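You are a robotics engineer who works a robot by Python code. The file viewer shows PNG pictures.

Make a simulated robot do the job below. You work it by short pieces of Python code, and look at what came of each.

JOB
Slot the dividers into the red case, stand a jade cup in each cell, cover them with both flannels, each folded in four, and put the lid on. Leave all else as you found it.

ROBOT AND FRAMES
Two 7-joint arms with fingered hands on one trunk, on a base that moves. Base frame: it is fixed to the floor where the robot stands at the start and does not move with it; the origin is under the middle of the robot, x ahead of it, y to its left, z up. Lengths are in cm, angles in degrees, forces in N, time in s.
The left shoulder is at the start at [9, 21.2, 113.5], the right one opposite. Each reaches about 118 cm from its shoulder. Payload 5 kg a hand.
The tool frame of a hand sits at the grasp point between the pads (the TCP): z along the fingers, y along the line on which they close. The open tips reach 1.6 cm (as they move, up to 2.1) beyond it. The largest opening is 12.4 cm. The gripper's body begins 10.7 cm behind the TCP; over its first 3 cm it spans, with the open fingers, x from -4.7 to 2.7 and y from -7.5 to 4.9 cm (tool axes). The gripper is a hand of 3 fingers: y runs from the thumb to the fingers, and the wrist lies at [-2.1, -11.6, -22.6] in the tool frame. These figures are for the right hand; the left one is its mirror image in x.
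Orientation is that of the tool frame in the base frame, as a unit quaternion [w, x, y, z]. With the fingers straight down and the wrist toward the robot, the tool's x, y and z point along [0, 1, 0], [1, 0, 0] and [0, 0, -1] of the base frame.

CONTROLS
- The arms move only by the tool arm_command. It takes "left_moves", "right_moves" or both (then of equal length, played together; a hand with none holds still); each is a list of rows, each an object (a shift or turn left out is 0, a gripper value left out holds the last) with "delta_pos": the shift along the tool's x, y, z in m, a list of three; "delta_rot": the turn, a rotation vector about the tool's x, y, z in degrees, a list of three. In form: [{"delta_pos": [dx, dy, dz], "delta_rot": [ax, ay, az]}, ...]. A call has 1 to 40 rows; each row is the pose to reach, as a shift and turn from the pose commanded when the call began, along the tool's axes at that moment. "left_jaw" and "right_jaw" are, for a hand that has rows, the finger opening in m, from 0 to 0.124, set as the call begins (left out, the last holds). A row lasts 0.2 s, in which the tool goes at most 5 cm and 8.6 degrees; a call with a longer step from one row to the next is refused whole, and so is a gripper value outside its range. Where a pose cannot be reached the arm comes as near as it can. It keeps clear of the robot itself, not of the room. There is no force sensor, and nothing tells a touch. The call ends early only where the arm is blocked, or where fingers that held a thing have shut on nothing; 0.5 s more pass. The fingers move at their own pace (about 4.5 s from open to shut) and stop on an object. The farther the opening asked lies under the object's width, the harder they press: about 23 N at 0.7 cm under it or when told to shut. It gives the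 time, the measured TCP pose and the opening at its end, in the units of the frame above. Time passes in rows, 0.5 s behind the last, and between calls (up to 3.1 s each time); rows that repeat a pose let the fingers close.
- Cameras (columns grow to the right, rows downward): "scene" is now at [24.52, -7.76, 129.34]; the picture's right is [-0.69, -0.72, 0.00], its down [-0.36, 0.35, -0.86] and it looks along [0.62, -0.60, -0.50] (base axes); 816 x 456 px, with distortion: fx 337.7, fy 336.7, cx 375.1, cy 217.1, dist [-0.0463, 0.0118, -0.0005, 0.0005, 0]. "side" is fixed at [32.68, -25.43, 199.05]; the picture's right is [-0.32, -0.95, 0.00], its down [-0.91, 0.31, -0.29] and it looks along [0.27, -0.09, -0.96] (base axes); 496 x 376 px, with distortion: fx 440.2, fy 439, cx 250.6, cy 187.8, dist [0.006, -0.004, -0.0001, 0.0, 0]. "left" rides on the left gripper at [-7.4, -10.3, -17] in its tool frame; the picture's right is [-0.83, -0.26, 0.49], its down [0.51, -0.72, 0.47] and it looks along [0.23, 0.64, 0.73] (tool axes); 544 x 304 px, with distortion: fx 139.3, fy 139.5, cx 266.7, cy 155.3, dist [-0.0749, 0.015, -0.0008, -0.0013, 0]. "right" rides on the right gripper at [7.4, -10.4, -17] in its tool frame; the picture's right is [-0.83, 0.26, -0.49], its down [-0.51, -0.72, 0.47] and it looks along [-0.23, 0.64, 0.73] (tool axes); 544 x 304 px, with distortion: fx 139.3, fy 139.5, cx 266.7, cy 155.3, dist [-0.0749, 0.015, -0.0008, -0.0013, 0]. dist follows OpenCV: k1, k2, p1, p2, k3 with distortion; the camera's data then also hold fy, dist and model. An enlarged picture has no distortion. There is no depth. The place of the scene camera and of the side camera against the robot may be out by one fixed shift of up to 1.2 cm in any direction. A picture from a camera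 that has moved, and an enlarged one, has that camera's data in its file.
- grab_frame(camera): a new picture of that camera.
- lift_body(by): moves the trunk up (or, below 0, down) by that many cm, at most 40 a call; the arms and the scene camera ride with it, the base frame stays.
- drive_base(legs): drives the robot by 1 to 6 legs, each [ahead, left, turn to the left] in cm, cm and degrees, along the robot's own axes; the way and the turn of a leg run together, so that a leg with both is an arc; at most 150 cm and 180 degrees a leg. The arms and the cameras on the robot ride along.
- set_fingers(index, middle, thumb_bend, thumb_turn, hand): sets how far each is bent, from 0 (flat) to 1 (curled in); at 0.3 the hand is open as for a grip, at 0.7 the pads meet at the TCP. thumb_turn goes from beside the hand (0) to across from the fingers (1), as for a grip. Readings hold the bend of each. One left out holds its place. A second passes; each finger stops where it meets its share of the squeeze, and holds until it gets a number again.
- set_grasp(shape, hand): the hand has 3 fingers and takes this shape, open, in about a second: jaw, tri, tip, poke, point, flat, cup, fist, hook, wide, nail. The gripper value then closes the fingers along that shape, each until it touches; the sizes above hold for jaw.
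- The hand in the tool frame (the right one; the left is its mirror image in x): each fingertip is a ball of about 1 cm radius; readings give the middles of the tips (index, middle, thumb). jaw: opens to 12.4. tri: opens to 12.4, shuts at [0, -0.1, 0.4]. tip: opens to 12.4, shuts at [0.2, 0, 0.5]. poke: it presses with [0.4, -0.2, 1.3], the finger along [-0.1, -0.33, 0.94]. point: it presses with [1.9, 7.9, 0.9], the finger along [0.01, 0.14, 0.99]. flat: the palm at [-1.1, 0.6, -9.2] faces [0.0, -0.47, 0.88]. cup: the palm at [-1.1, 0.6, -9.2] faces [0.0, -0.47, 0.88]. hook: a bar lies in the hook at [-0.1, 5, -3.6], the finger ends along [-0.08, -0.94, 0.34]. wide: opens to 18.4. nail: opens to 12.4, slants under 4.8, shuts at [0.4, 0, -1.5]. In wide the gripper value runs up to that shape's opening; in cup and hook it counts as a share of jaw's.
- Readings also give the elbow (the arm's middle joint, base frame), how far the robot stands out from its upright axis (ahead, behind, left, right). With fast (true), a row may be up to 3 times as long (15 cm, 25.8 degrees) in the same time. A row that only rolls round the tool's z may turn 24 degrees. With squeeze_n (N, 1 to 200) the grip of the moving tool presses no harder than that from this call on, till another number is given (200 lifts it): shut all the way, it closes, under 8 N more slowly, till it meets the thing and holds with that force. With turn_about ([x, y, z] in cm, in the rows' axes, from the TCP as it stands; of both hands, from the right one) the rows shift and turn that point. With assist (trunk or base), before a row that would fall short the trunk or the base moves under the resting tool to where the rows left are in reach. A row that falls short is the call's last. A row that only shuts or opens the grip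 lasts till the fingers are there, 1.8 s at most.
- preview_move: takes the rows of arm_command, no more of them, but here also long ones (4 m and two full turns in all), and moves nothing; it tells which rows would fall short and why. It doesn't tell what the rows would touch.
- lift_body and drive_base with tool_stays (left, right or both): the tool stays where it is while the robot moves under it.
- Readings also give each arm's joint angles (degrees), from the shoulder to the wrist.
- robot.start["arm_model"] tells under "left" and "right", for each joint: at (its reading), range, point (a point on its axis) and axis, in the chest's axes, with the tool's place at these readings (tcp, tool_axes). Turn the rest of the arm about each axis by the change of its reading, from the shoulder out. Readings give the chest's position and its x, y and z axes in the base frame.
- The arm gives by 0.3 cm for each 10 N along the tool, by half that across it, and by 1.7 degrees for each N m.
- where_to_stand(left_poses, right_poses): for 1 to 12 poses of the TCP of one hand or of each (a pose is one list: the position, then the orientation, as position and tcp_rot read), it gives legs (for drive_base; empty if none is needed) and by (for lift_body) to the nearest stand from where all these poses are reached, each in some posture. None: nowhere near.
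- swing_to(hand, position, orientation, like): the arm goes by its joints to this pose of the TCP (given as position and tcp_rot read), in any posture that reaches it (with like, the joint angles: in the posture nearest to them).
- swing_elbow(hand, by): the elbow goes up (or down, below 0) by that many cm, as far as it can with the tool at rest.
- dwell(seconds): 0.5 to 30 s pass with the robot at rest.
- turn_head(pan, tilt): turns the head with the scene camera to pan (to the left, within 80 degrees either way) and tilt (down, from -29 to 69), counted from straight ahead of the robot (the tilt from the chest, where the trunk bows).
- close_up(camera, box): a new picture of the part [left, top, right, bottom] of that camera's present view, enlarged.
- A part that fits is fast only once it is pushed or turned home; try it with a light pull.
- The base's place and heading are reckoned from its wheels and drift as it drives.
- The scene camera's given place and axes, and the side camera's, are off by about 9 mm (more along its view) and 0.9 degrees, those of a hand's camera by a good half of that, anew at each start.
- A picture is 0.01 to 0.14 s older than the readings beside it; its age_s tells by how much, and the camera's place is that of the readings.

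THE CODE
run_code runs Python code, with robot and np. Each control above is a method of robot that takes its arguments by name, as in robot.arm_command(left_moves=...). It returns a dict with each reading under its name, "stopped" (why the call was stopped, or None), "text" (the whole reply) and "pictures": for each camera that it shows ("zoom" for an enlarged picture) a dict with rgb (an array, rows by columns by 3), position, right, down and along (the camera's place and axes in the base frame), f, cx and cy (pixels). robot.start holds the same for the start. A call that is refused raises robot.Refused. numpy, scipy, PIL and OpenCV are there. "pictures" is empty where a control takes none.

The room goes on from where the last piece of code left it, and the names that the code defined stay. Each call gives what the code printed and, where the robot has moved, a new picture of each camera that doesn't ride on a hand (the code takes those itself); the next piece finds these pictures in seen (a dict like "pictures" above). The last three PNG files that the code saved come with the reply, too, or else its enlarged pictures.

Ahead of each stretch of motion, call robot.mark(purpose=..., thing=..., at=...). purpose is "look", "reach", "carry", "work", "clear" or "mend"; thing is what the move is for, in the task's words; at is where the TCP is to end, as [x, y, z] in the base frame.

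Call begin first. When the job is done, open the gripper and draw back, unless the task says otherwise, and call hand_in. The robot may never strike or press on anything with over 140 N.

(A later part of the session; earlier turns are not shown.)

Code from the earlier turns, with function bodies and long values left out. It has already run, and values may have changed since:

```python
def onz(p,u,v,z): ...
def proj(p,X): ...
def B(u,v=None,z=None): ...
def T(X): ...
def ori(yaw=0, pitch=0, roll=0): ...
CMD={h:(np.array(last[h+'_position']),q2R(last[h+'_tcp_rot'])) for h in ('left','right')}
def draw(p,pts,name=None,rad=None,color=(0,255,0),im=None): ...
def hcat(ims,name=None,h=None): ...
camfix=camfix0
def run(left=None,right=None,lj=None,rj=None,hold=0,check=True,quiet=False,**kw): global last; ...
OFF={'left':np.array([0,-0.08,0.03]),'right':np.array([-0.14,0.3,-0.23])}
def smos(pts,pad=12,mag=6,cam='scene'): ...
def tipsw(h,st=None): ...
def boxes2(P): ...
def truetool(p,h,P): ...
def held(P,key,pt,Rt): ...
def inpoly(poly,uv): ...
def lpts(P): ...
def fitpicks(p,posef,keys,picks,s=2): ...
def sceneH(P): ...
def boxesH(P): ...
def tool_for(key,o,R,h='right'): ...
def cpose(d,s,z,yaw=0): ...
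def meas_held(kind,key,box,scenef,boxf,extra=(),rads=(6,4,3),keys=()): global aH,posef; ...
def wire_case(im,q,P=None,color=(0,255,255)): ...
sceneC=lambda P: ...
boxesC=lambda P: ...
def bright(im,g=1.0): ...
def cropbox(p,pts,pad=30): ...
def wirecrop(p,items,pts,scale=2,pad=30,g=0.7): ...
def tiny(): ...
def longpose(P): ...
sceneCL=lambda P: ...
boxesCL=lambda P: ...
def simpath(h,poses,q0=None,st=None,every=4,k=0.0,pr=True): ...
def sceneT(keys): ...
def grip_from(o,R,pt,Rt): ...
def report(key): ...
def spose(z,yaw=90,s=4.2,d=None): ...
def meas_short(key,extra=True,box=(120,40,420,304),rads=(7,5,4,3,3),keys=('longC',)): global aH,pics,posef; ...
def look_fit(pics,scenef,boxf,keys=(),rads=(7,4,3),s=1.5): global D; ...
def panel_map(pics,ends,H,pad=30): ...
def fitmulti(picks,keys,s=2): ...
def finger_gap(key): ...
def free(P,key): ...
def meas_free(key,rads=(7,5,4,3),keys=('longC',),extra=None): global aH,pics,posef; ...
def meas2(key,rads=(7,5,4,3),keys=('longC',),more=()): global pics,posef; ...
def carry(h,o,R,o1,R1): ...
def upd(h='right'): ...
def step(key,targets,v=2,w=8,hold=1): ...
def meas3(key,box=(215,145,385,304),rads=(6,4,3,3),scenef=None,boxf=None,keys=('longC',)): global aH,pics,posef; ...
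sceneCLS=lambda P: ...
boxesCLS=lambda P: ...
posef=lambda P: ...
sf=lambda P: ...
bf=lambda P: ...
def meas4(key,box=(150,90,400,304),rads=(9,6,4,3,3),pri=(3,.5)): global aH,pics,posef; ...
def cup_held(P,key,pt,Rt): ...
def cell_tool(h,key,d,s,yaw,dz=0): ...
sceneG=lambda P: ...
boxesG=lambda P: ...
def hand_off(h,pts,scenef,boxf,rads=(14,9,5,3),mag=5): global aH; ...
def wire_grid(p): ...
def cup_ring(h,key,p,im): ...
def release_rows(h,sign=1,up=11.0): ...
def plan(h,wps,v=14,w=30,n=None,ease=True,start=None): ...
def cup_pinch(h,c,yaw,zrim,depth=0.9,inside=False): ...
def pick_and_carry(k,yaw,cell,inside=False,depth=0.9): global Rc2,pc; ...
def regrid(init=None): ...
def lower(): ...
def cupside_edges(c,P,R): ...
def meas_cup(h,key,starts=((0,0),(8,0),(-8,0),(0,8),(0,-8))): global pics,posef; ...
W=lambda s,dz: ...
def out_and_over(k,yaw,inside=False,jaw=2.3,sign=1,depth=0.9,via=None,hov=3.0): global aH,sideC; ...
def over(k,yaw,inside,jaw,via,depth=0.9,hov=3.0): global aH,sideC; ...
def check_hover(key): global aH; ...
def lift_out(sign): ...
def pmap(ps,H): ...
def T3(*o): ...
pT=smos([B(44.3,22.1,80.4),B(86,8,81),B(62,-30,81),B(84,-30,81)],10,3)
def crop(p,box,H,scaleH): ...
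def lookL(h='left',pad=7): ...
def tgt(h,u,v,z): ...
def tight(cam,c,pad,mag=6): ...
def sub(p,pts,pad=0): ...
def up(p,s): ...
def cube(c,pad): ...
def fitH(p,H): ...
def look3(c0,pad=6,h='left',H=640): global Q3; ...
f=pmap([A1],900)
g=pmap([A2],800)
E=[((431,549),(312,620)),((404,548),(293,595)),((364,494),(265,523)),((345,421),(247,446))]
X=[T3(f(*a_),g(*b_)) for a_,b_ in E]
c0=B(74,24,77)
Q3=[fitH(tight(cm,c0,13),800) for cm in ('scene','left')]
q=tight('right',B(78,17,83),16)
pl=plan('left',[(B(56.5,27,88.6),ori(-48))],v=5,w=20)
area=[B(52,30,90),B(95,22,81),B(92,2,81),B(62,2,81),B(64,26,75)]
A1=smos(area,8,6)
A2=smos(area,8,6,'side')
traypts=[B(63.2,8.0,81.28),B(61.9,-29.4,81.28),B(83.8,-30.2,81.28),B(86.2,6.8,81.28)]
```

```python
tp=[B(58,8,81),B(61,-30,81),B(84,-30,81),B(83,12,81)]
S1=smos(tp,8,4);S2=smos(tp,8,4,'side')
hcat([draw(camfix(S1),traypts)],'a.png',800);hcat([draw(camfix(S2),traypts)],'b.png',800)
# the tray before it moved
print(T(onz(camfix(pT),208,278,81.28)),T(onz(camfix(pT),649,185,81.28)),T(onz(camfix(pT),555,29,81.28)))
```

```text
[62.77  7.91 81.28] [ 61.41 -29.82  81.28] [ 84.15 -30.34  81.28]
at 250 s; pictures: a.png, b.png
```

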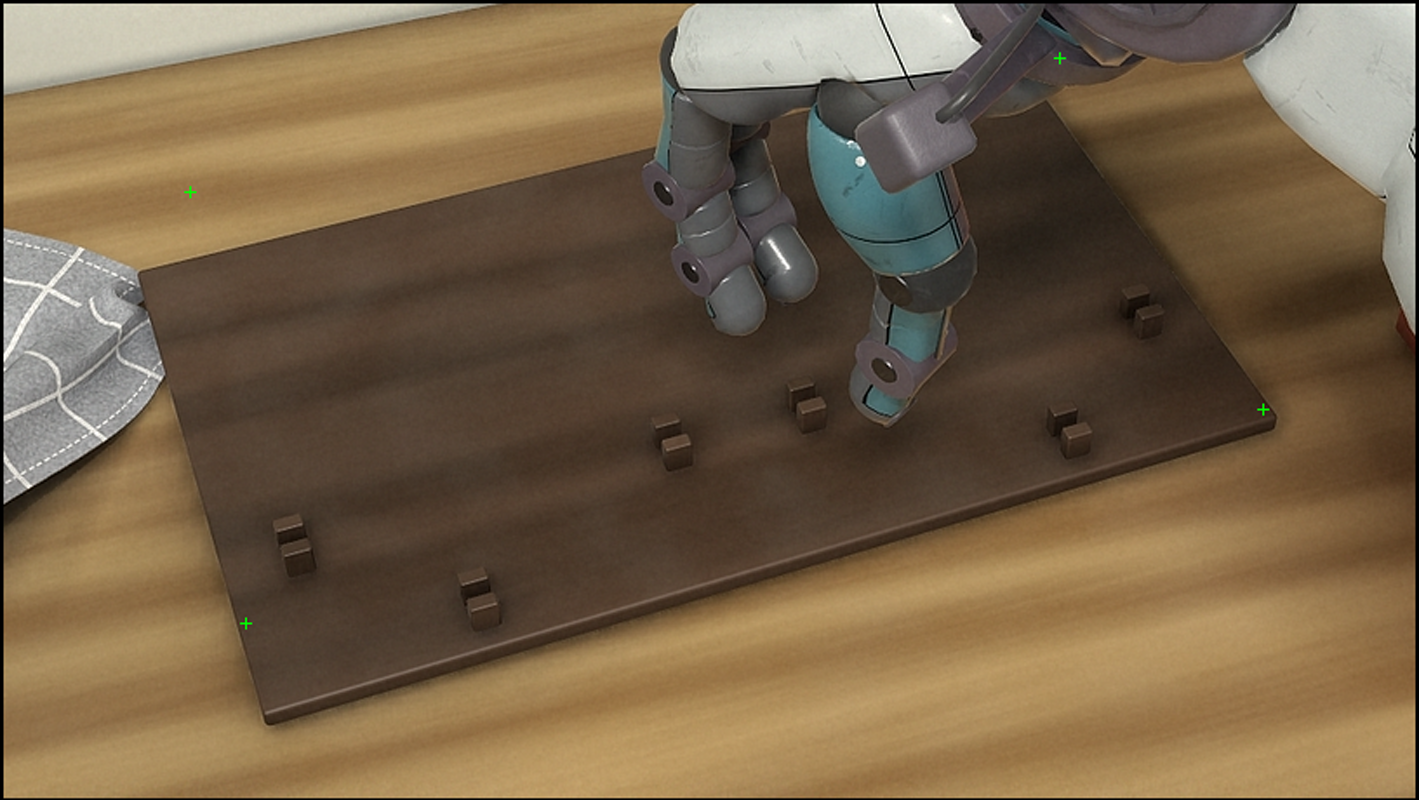

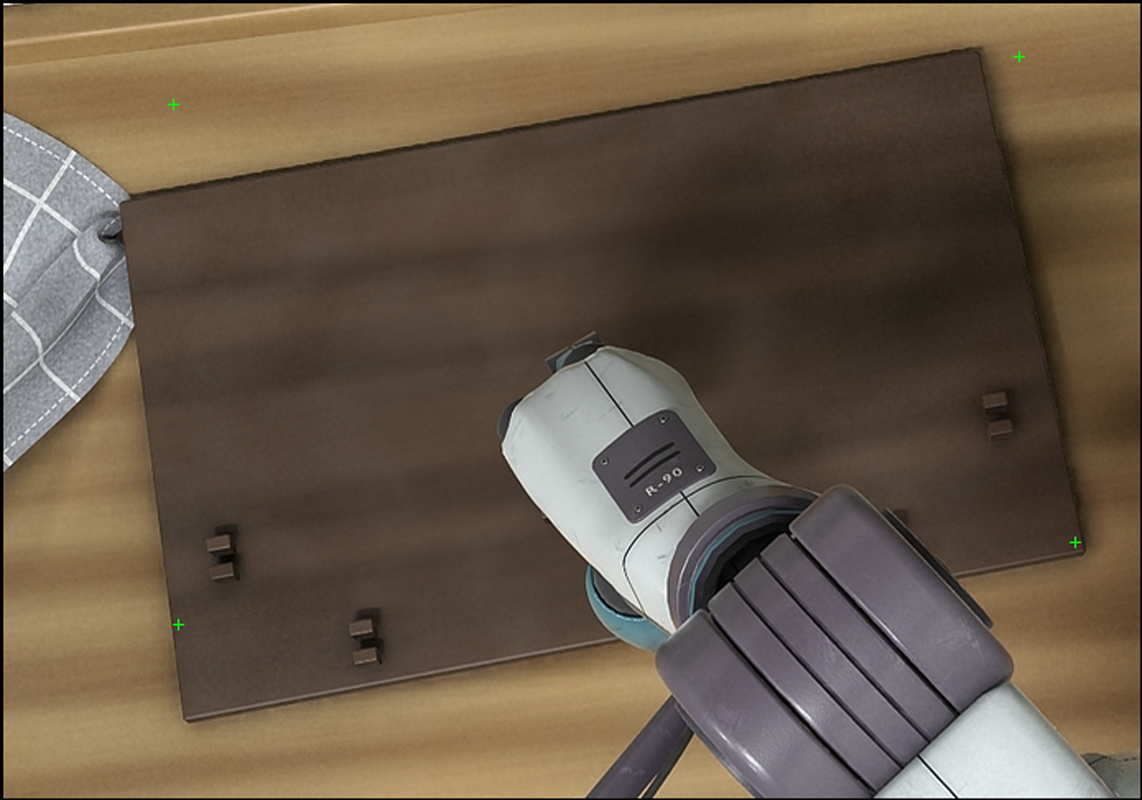

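```python
f=pmap([S1],800); g=pmap([S2],800)
print('FL',T3(f(266,715),g(185,719)),'FR',T3(f(1277,414),g(1086,550)),'BL',T3(f(139,273),g(121,203)),'BR',T(onz(*g(980,51),81.28)))
print('pegs',T3(f(298,546),g(222,570)),T3(f(483,600),g(366,656)))
Rp=ori(72)
wp=[(B(57,-3,86),ori(55)),(tgt('right',54.8,3.5,83),Rp,8),(tgt('right',55.2,3.8,82.2),Rp,4)]
pl=plan('right',wp,v=10,w=35); o=simpath('right',pl,every=3)
```

```text
FL (array([59.25,  7.97, 81.15]), [0.01, 0.01]) FR (array([ 61.51, -29.81,  81.28]), [0.0, 0.0]) BL (array([81.96,  9.33, 81.27]), [0.01, 0.01]) BR [ 84.24 -28.48  81.28]
pegs (array([64.96,  5.76, 82.56]), [0.02, 0.02]) (array([60.64,  0.2 , 82.6 ]), [0.03, 0.03])
   2 [60. -9. 89.] [ 54  40 -35 109  49 -73   6] m 35 e 0.0 elb [ 17. -42.  99.] wr [ 52. -17. 112.]
   5 [58. -5. 87.] [ 55  39 -38 108  57 -70  -8] m 36 e 0.0 elb [ 18. -41.  99.] wr [ 52. -15. 109.]
   8 [56.  0. 85.] [ 56  36 -42 106  62 -70 -19] m 38 e 0.0 elb [ 19. -39.  98.] wr [ 52. -11. 107.]
   11 [55.  3. 83.] [ 57  33 -45 102  66 -71 -28] m 42 e 0.0 elb [ 21. -37.  97.] wr [ 54.  -8. 106.]
   13 [55.  3. 83.] [ 57  33 -45 102  65 -71 -29] m 42 e 0.0 elb [ 21. -37.  97.] wr [ 54.  -8. 105.]
at 250 s; pictures: none, as the robot has not moved
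```

```python
robot.mark(purpose='mend',thing='tray lying on the grey flannel',at=[float(x) for x in B(59.5,3.2,82.5)])
Rp=ori(72,-4)
wp=[(B(57,-3,86),ori(55)),(tgt('right',55.0,2.9,83.2),Rp,8),(tgt('right',55.5,3.15,82.4),Rp,4),(tgt('right',57.9,3.15,82.4),Rp,2.5)]
pl=plan('right',wp,v=10,w=35); r=run(right=pl)
tp=[B(54,14,81),B(61,-30,81),B(84,-30,81),B(86,20,81)]
S1=smos(tp,8,4);S2=smos(tp,8,4,'side')
tray0=[B(62.77,7.91,81.28),B(61.41,-29.82,81.28),B(84.15,-30.34,81.28),B(85.5,7.3,81.28)]
hcat([draw(camfix(S1),tray0)],'a.png',800);hcat([draw(camfix(S2),tray0)],'b.png',800)
```

```text
t 253.5 None
right T [58.23  2.71 82.8 ] err [0.07 0.02 0.08] 0.1 open 4.06 q [ 61  30 -46  97  65 -74 -30] elb [ 23. -35.  98.]
  tips [[0.82, 3.03, 0.51], [-1.61, 2.85, 0.48], [-0.02, -3.08, 0.34]] [0.57, 0.57, 0.56, 1.0]
at 255 s; pictures: scene, side, a.png, b.png
```

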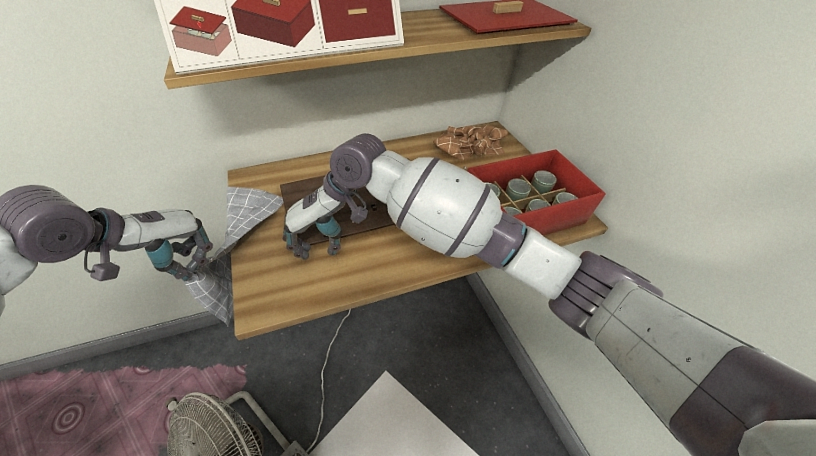

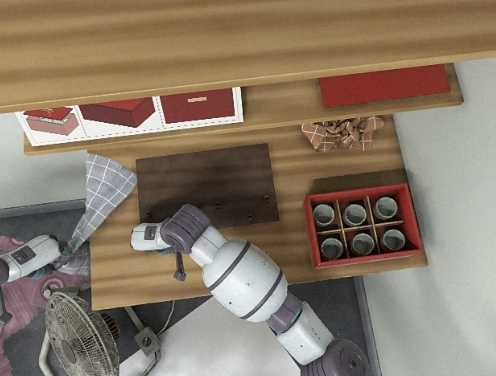

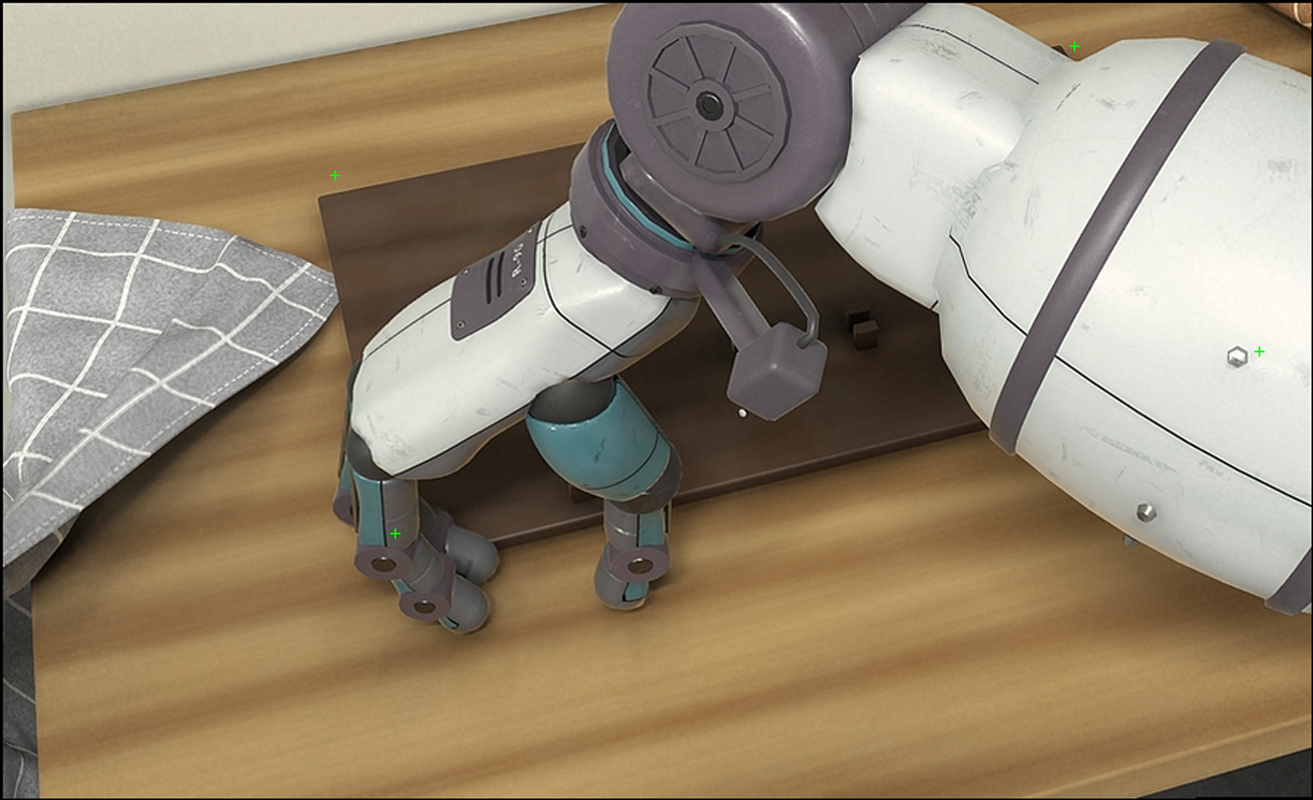

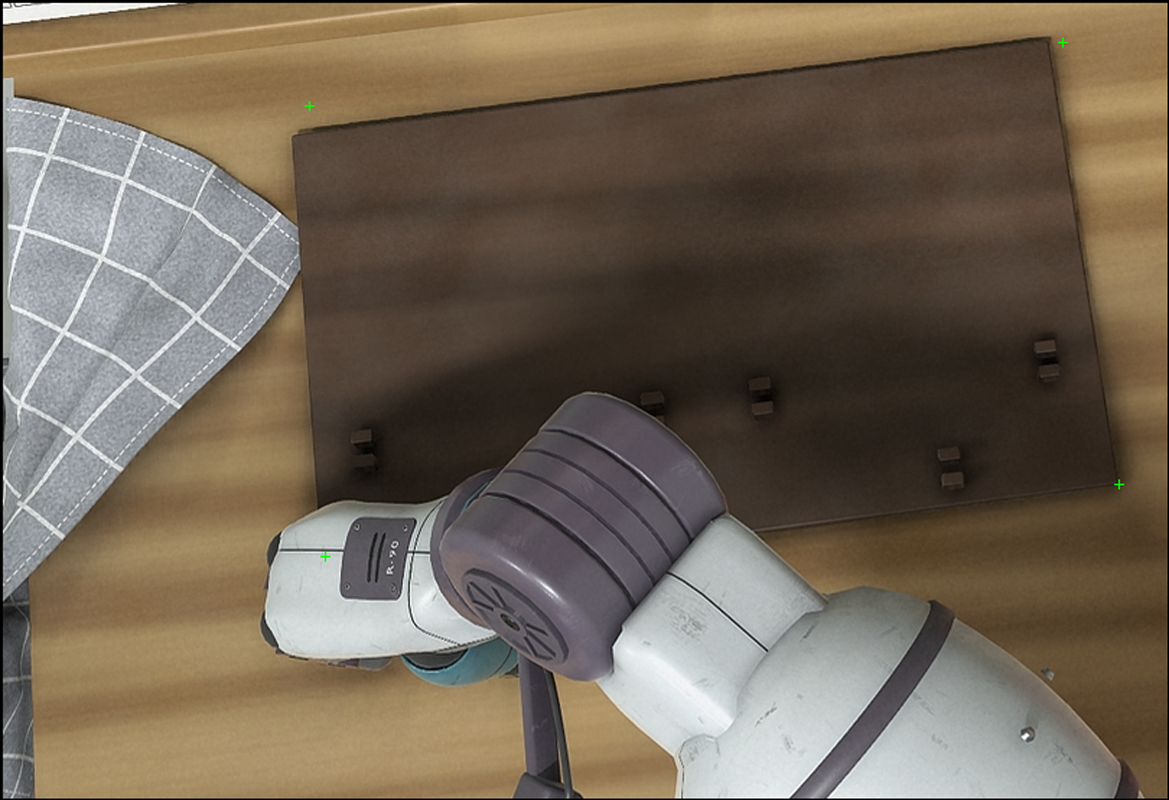

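```python
c0=B(78.5,11,80.8)
Q3=[fitH(tight(cm,c0,7),680) for cm in ('scene','side')]
hcat([p['rgb'] for p in Q3[:2]],'a.png')
g=pmap([S2],800); print('BL',T(onz(*g(293,137),81.28)),'BR',T(onz(*g(1050,40),81.28)),'FR',T(onz(*g(1117,485),81.28)))
```

```text
BL [83.97  8.19 81.28] BR [ 84.34 -29.71  81.28] FR [ 61.39 -29.7   81.28]
at 255 s; pictures: a.png
```

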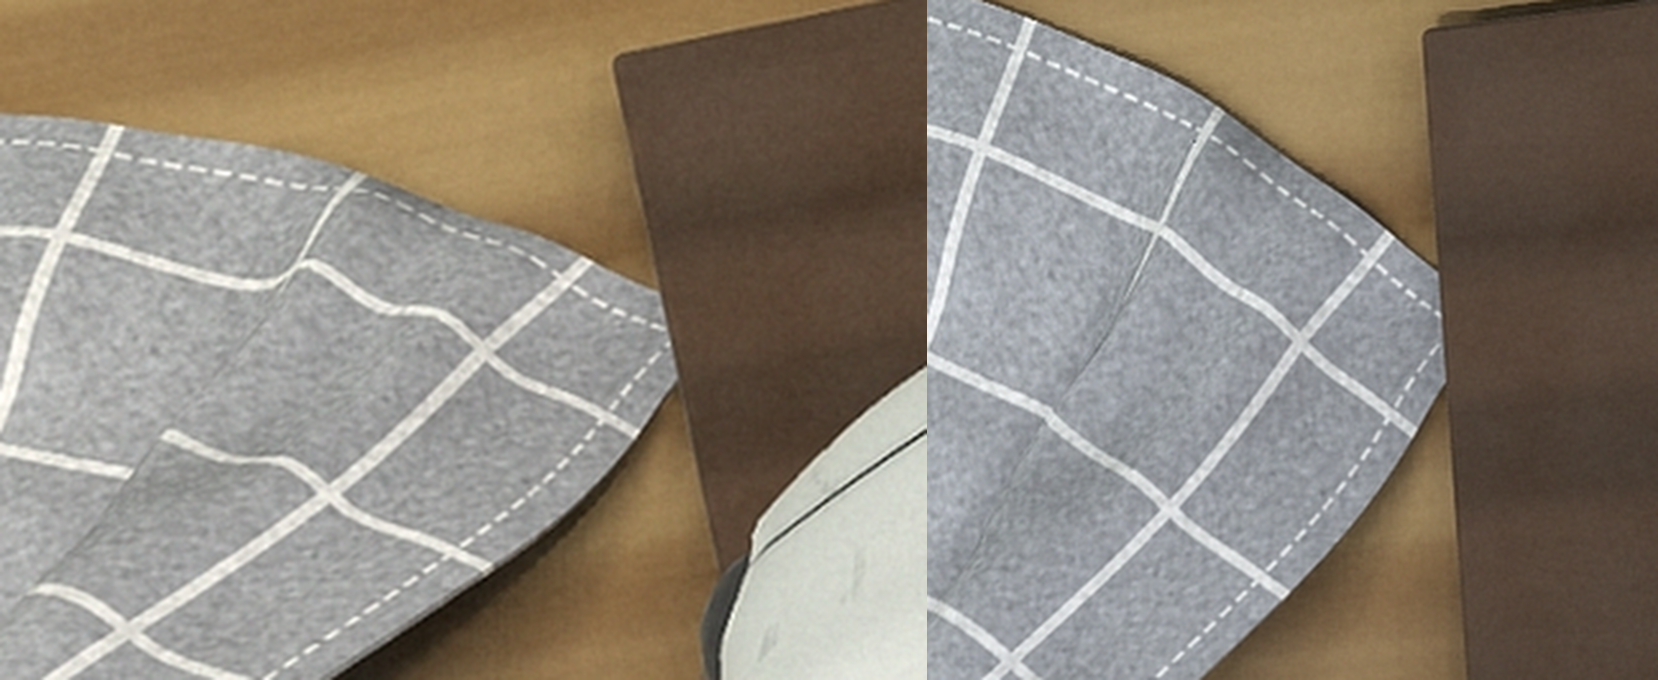

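```python
f=pmap(Q3,680)
for n,o in dict(x=[f(485,353),f(1301,343)],eL1=[f(637,436),f(1411,434)],eL2=[f(491,571),f(1286,598)],x2=[f(330,493),f(1170,509)],eS1=[f(588,260),f(1390,235)],eS2=[f(362,175),f(1218,110)],xs2=[f(303,262),f(1160,226)],dash=[f(672,333),f(1452,325)],x3=[f(127,632),f(1011,664)]).items(): print(n,T3(*o))
```

```text
x (array([78.24, 10.85, 81.19]), [0.01, 0.01])
eL1 (array([76.37,  9.01, 80.71]), [0.02, 0.02])
eL2 (array([73.21, 11.22, 81.75]), [0.01, 0.01])
x2 (array([75.06, 13.16, 82.1 ]), [0.01, 0.01])
eS1 (array([80.3 ,  9.2 , 80.71]), [0.0, 0.0])
eS2 (array([83.16, 12.23, 80.77]), [0.01, 0.01])
xs2 (array([80.75, 13.21, 81.43]), [0.04, 0.04])
dash (array([78.43,  8.2 , 80.63]), [0.03, 0.03])
x3 (array([72.23, 15.89, 83.03]), [0.02, 0.02])
at 255 s; pictures: none, as the robot has not moved
```

```python
robot.mark(purpose='reach',thing='grey flannel',at=[float(x) for x in B(78,11.2,82.2)])
Rr=ori(20,1.5)
wp=[(tgt('right',57.6,3.1,84.3),Rp,5),(B(62,3.5,86.3),ori(60),10),(B(73,7.5,86),ori(32),12),(tgt('right',78.0,11.1,84.2),Rr,7)]
pl=plan('right',wp,w=35); o=simpath('right',pl,every=4)
r=run(right=pl)
tw=tipsw('right');print(T(tw))
Q3=[fitH(tight(cm,B(78,11,82),6),640) for cm in ('scene','side','right')]
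hcat([draw(camfix(p),tw,rad=0.95) for p in Q3[:2]],'a.png');hcat([draw(camfix(Q3[2]),np.r_[tw,[B(78.24,10.85,81.19),B(76.37,9.01,80.71),B(73.21,11.22,81.75),B(75.06,13.16,82.1)]])],'b.png')
```

```text
3 [58.  3. 85.] [ 61  31 -45  99  64 -75 -25] m 40 e 0.0 elb [ 24. -36.  99.] wr [ 57.  -8. 108.]
   7 [67.  5. 86.] [ 64  25 -43  92  51 -70  -7] m 45 e 0.0 elb [ 26. -31.  98.] wr [ 61.  -5. 109.]
   11 [75.  8. 86.] [ 67  16 -44  81  36 -69   9] m 39 e 0.0 elb [ 30. -24.  99.] wr [ 65.   1. 108.]
   15 [78. 11. 85.] [ 69  11 -44  74  27 -67  18] m 34 e 0.0 elb [ 31. -20.  99.] wr [ 68.   4. 107.]
   16 [78. 11. 85.] [ 69  11 -44  74  27 -67  18] m 34 e 0.0 elb [ 31. -20.  99.] wr [ 68.   4. 107.]
t 258.7 None
right T [78.34 10.58 84.61] err [ 0.08 -0.06  0.09] 0.1 open 4.07 q [ 69  11 -44  74  27 -67  18] elb [ 32. -20.  99.]
  tips [[0.82, 3.03, 0.51], [-1.47, 2.9, 0.48], [-0.02, -3.08, 0.34]] [0.57, 0.57, 0.56, 1.0]
[[80.66 12.86 83.86]
 [81.32 10.66 83.89]
 [75.21  9.97 83.88]]
at 259 s; pictures: scene, side, a.png, b.png
```

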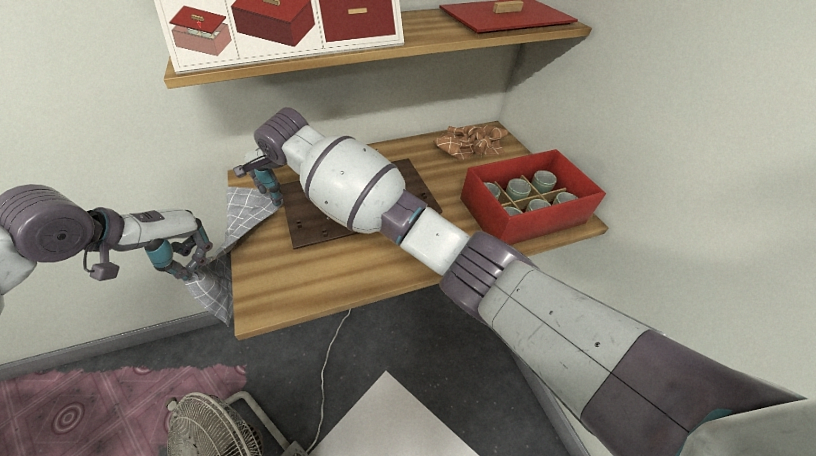

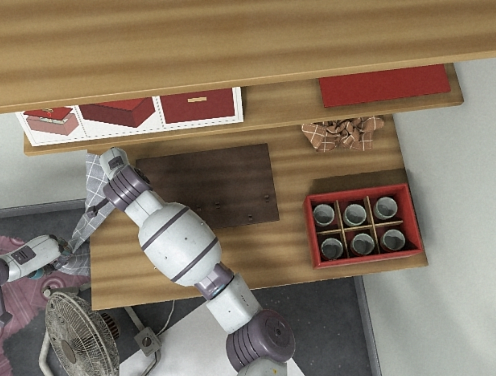

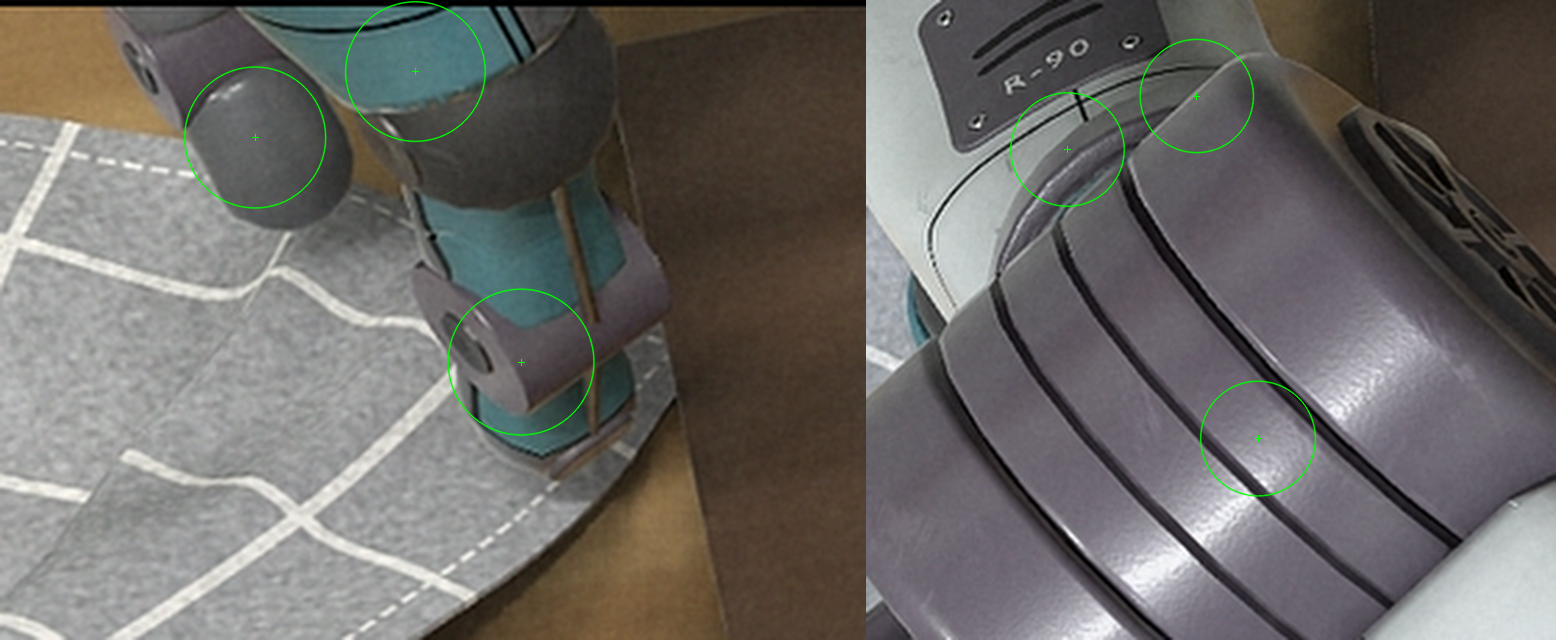

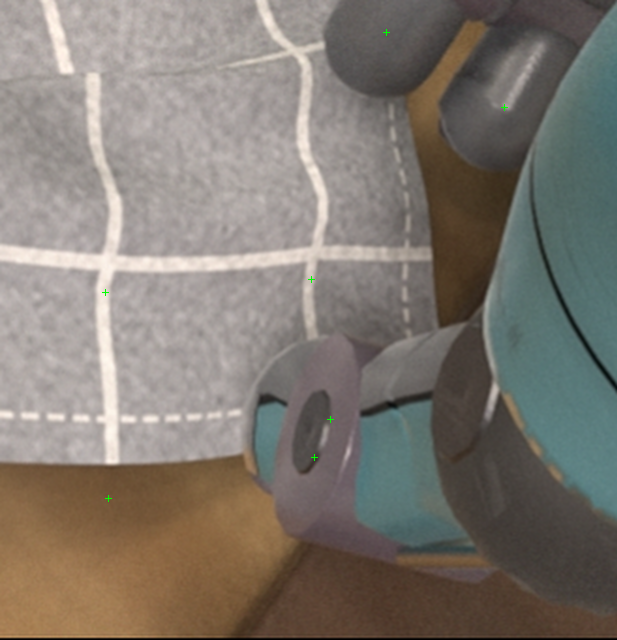

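```python
from scipy.optimize import least_squares
def refit(h,obs_hand,obs_fix,s0=0.4):
    # obs_hand: (pic,X,u,v) world points in the hand camera; obs_fix: (pic,k,u,v) fingertip k in a fixed camera
    tw=tipsw(h)
    def res(d):
        e=[]
        for p,X,u,v in obs_hand:
            q=camfix(p); sc=np.linalg.norm(X-q['position'])/q['f']; e+=list((proj(q,X-d)-[u,v])*sc/0.1)
        for p,k,u,v in obs_fix:
            q=camfix(p); sc=np.linalg.norm(tw[k]-q['position'])/q['f']; e+=list((proj(q,tw[k]+d)-[u,v])*sc/0.1)
        return np.r_[e,d/s0]
    s=least_squares(res,np.zeros(3)); OFF[h]=OFF[h]+s.x; print('d',T(s.x),'res',s.fun.round(1),'OFF',OFF[h])
refit('right',[(Q3[2],B(78.24,10.85,81.19),317,254),(Q3[2],B(73.21,11.22,81.75),111,463),(Q3[2],B(75.06,13.16,82.1),107,263)],[(Q3[0],0,279,157)])
print(T(tipsw('right')))
```

```text
d [-0.26 -0.25 -0.19] res [-0.4 -0.2  0.2  0.5  0.3 -0.1  0.  -0.1 -0.8 -0.5 -0.5] OFF [-0.47  0.31 -0.5 ]
[[80.39 12.6  83.68]
 [81.06 10.41 83.7 ]
 [74.94  9.71 83.69]]
at 259 s; pictures: none, as the robot has not moved
```

```python
plR=plan('right',[(tgt('right',78.1,11.2,82.8),Rr,3),(tgt('right',78.1,11.2,81.95),Rr,2)])
plL=plan('left',[(CMD['left'][0]+B(0.8,-0.9,0),CMD['left'][1])],n=len(plR))
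r=run(left=plL,right=plR)
def pr(r,h): print(r['t'],T(r[h+'_position']),r[h+'_opening'],r[h+'_bend'],r[h+'_fingertips'])
def look2(c0,h,pad=6,H=640,name='a.png'):
    global Q3
    Q3=[fitH(tight(cm,c0,pad),H) for cm in ('scene',h)]
    hcat([p['rgb'] for p in Q3],name)
look2(B(78,11,81.5),'right')
```

```text
t 260.5 None
left T [57.29 26.04 88.58] err [-0.01 -0.06 -0.02] 0.3 open 0.81 q [ 70  56 -60 110  66 -55   1] elb [ 20.  67. 111.]
  tips [[-0.8, -0.69, -1.14], [1.34, -0.34, -5.73], [0.11, -1.98, 0.55]] [0.77, 0.93, 0.69, 1.0]
right T [78.69 11.02 82.7 ] err [0.07 0.03 0.25] 0.1 open 4.1 q [ 69  10 -44  72  27 -65  18] elb [ 31. -19.  99.]
  tips [[0.82, 3.03, 0.51], [-1.47, 2.9, 0.48], [-0.02, -3.08, 0.34]] [0.57, 0.57, 0.56, 1.0]
at 261 s; pictures: scene, side, a.png
```

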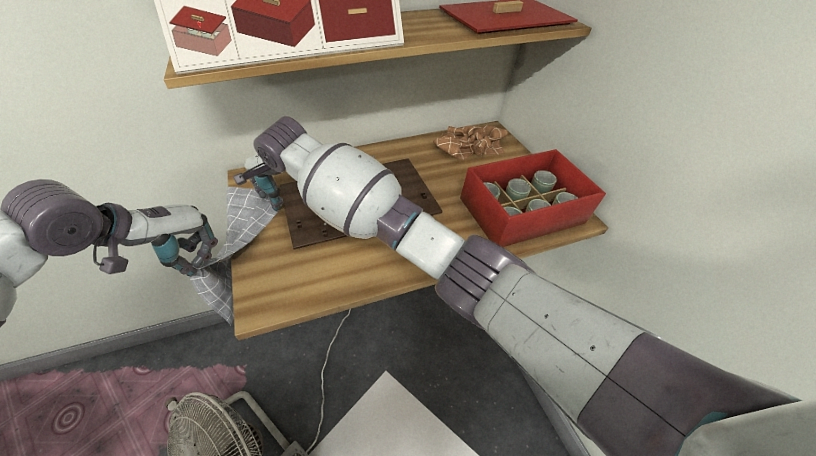

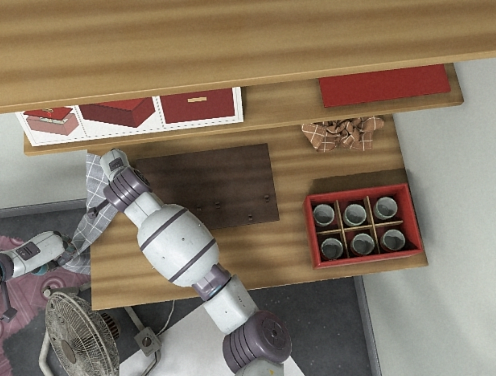

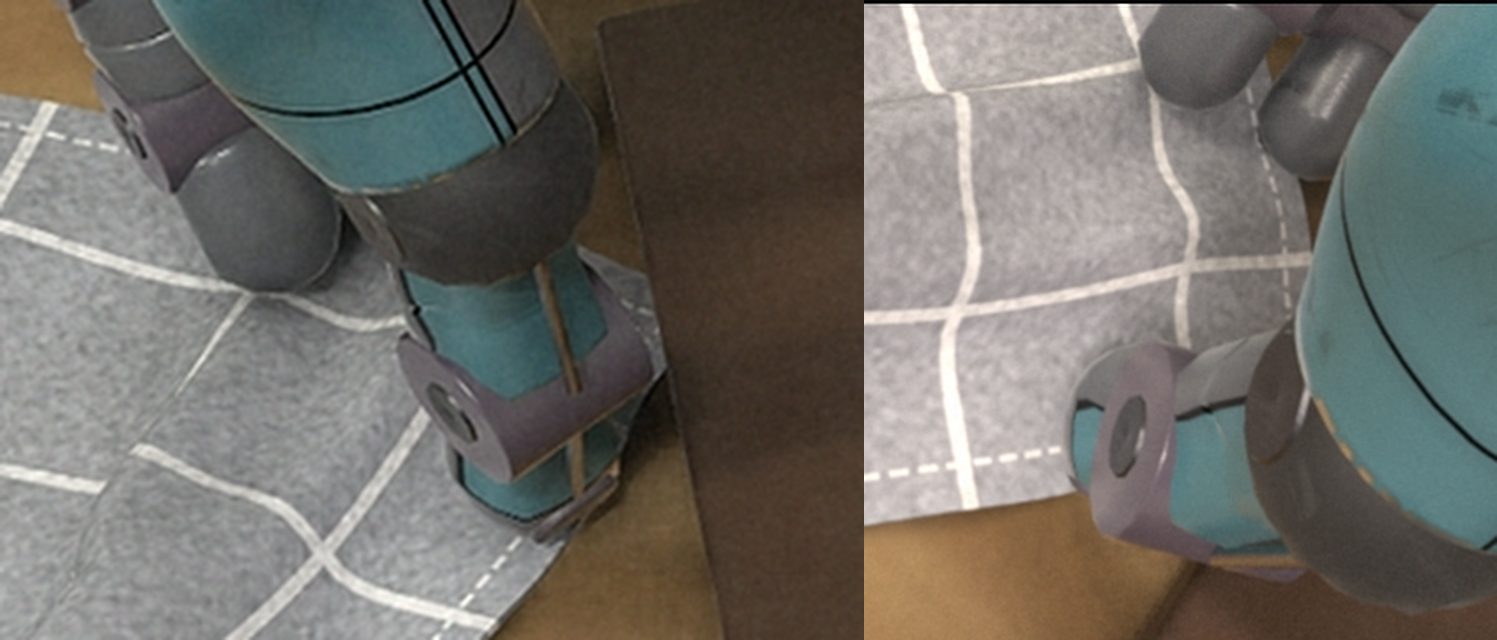

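```python
r=robot.set_fingers(thumb_bend=0.70,hand='right'); last=r; pr(r,'right')
look2(B(78,11,81.5),'right')
```

```text
261.5 [78.66 11.04 82.76] 2.83 [0.57, 0.57, 0.7, 1.0] [[0.82, 3.03, 0.51], [-1.66, 2.96, 0.52], [0.08, -1.25, 0.37]]
at 262 s; pictures: scene, side, a.png
```

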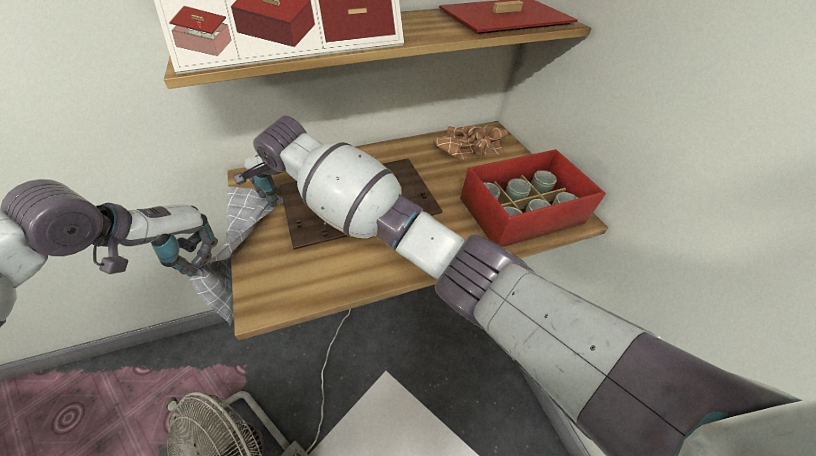

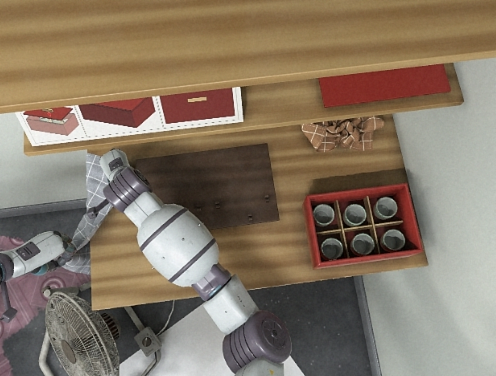

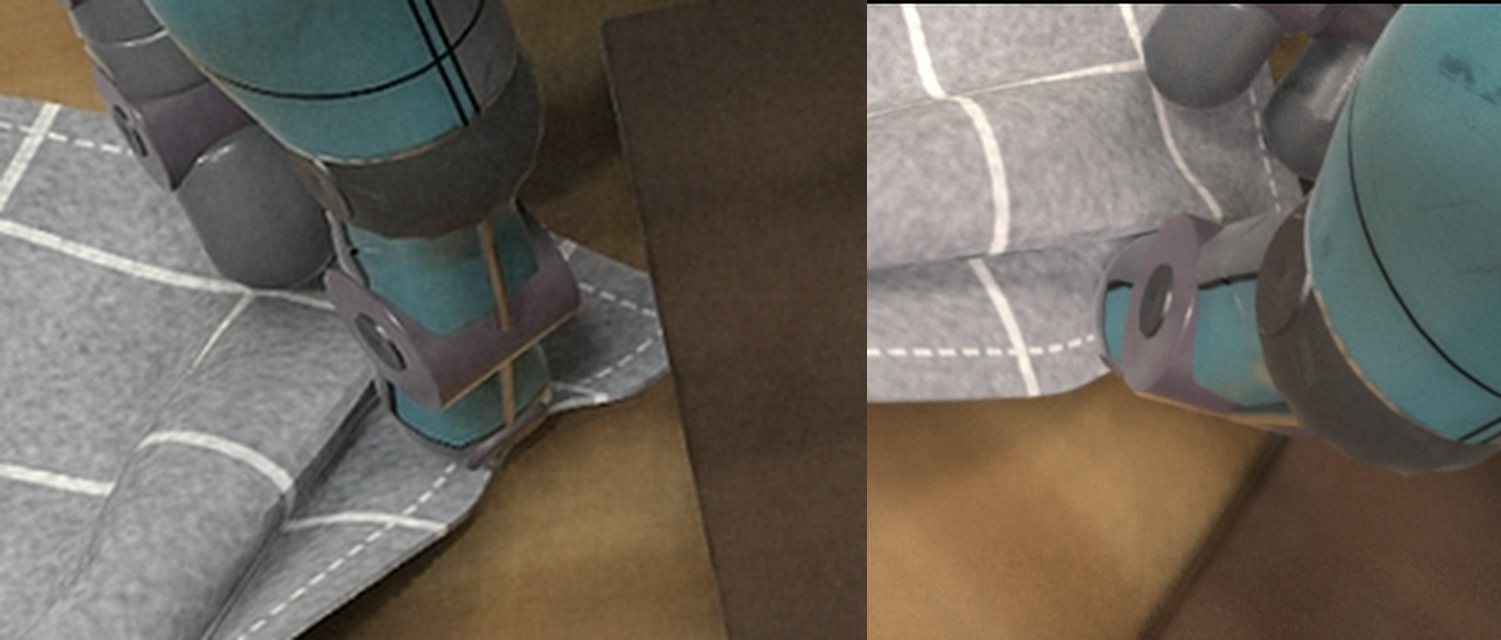

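```python
r=robot.set_fingers(index=0.76,middle=0.76,hand='right'); last=r; pr(r,'right')
look2(B(78,11,81.5),'right')
```

```text
262.9 [78.72 11.09 82.75] 0.22 [0.74, 0.76, 0.7, 1.0] [[0.95, 0.05, -0.32], [-1.57, -0.36, -0.92], [0.08, -1.25, 0.37]]
at 263 s; pictures: scene, side, a.png
```

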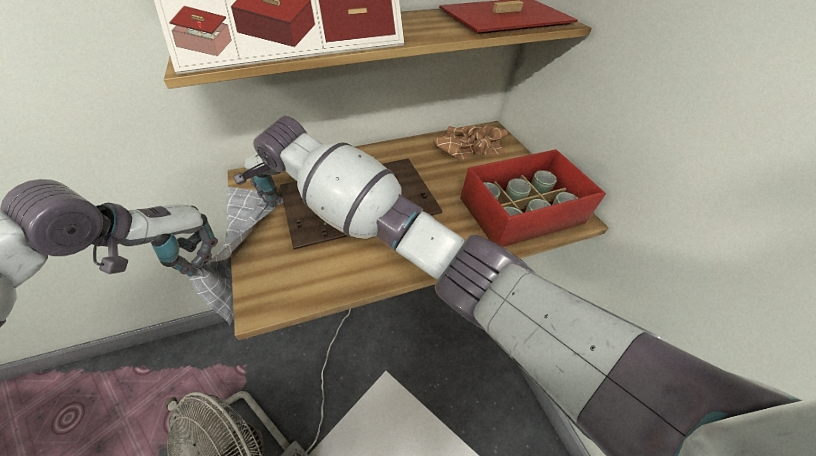

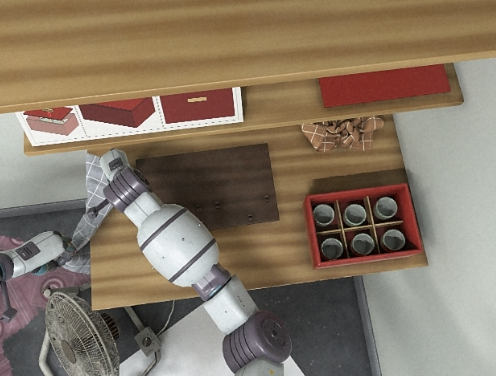

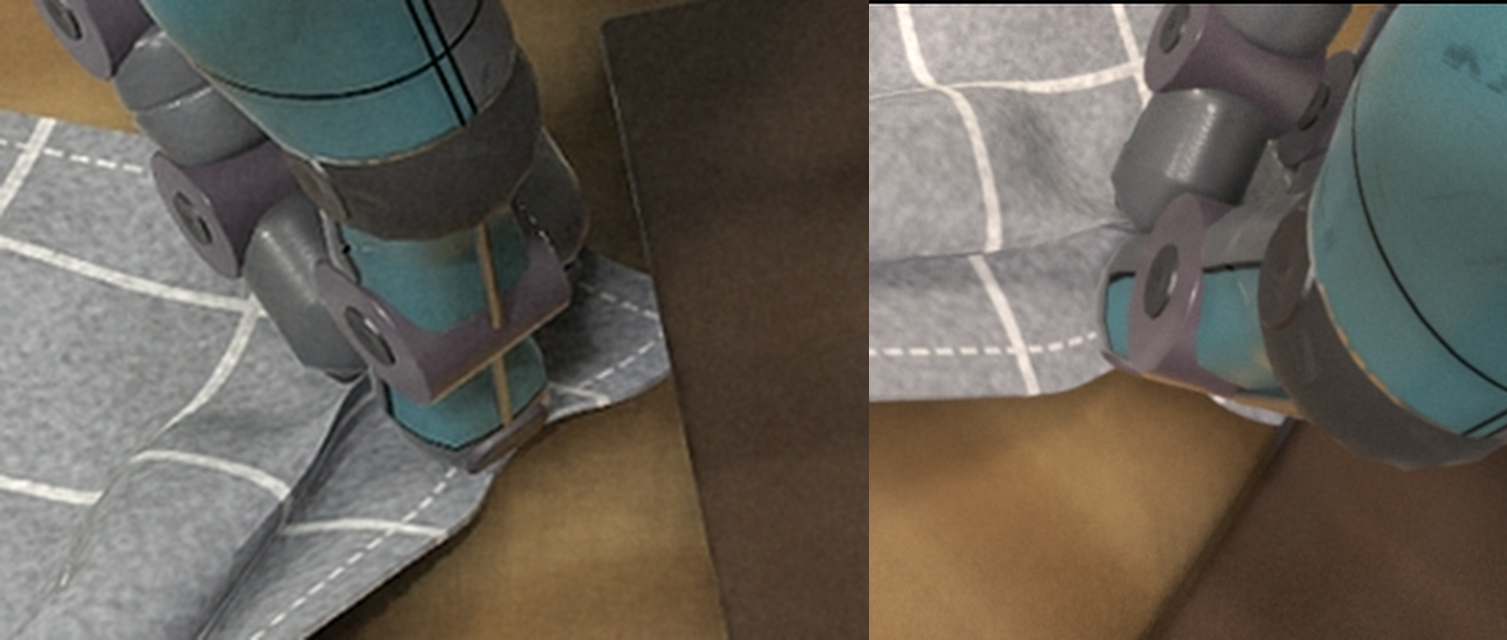

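```python
robot.mark(purpose='mend',thing='grey flannel',at=[float(x) for x in B(78,11.2,82.2)])
r=robot.set_fingers(index=0.53,middle=0.53,hand='right'); last=r; pr(r,'right')
Rr=ori(20,-1.8); p0=CMD['right'][0]+[0,0,-0.02]
r=run(right=[(p0,Rr)])
r=robot.set_fingers(index=0.66,middle=0.66,hand='right'); last=r; pr(r,'right')
look2(B(78,11,81.5),'right')
```

```text
264.4 [78.65 11.03 82.75] 3.28 [0.53, 0.56, 0.71, 1.0] [[0.85, 3.51, 0.51], [-1.48, 3.22, 0.56], [0.03, -1.28, 0.4]]
t 265.1 None
right T [78.71 11.03 82.83] err [0.08 0.04 0.4 ] 0.4 open 3.31 q [ 70   9 -44  69  28 -67  16] elb [ 32. -19. 100.]
  tips [[0.87, 3.56, 0.48], [-1.42, 3.56, 0.46], [0.19, -1.22, 0.43]] [0.53, 0.53, 0.72, 1.0]
266.3 [78.76 11.03 82.78] 1.35 [0.65, 0.66, 0.72, 1.0] [[0.89, 1.55, 0.52], [-1.53, 1.63, 0.49], [0.15, -1.13, 0.47]]
at 267 s; pictures: scene, side, a.png
```

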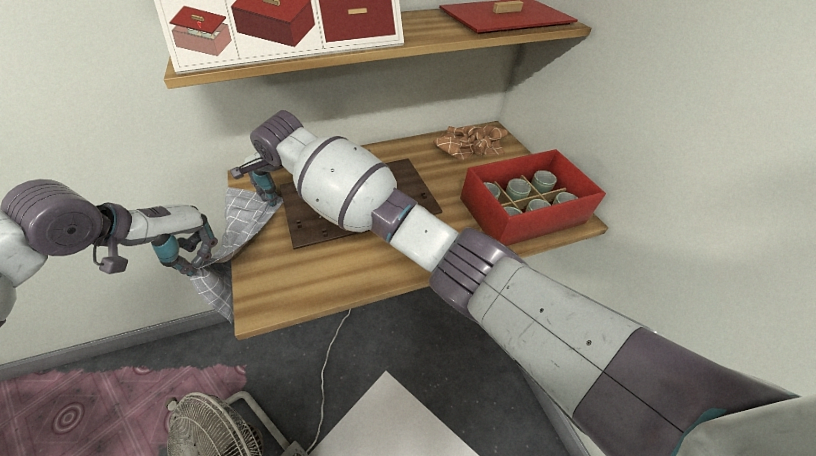

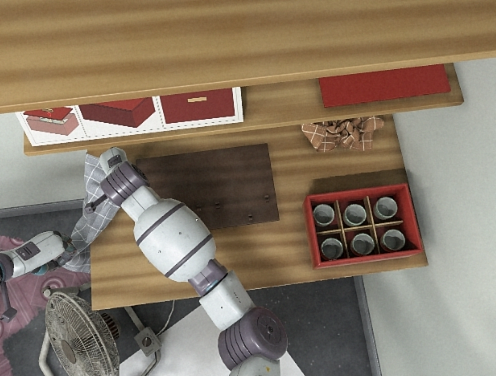

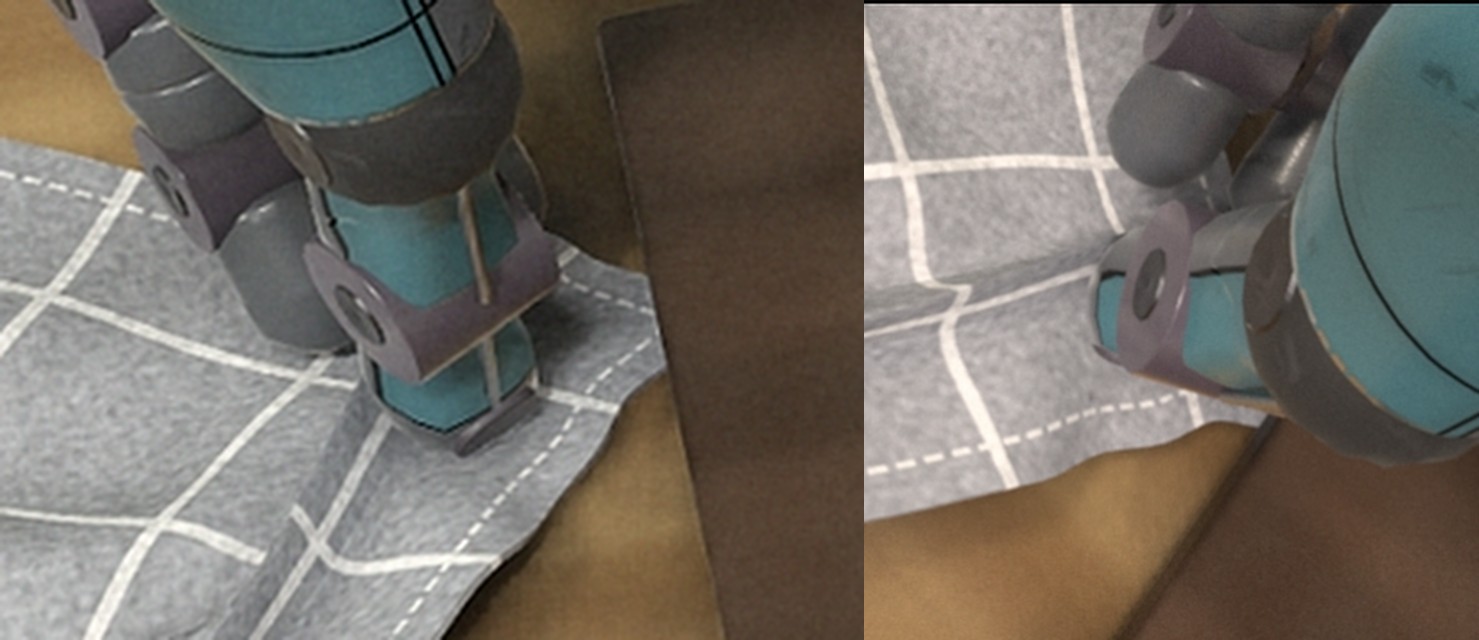

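```python
r=robot.set_fingers(thumb_bend=0.53,hand='right'); last=r; pr(r,'right')
look2(B(78,11,81.5),'right',name='b.png')
Rr=ori(20,0.2); p0=CMD['right'][0].copy(); p0[2]=82.27
r=run(right=[(p0,Rr)])
r=robot.set_fingers(thumb_bend=0.71,hand='right'); last=r; pr(r,'right')
look2(B(78,11,81.5),'right')
```

```text
268.7 [78.78 11.04 82.78] 3.83 [0.65, 0.66, 0.59, 1.0] [[0.89, 1.55, 0.52], [-1.53, 1.63, 0.49], [-0.08, -3.72, 0.35]]
t 269.1 None
right T [78.74 11.02 82.73] err [0.12 0.03 0.46] 0.4 open 3.83 q [ 69  10 -44  71  27 -65  17] elb [ 32. -19.  99.]
  tips [[0.89, 1.55, 0.52], [-1.53, 1.63, 0.49], [-0.08, -3.72, 0.35]] [0.66, 0.66, 0.58, 1.0]
270.5 [78.7  11.05 82.72] 0.94 [0.66, 0.66, 0.71, 1.0] [[0.77, 1.61, 0.51], [-1.53, 1.63, 0.49], [0.19, -0.75, 0.3]]
at 271 s; pictures: scene, side, b.png, a.png
```

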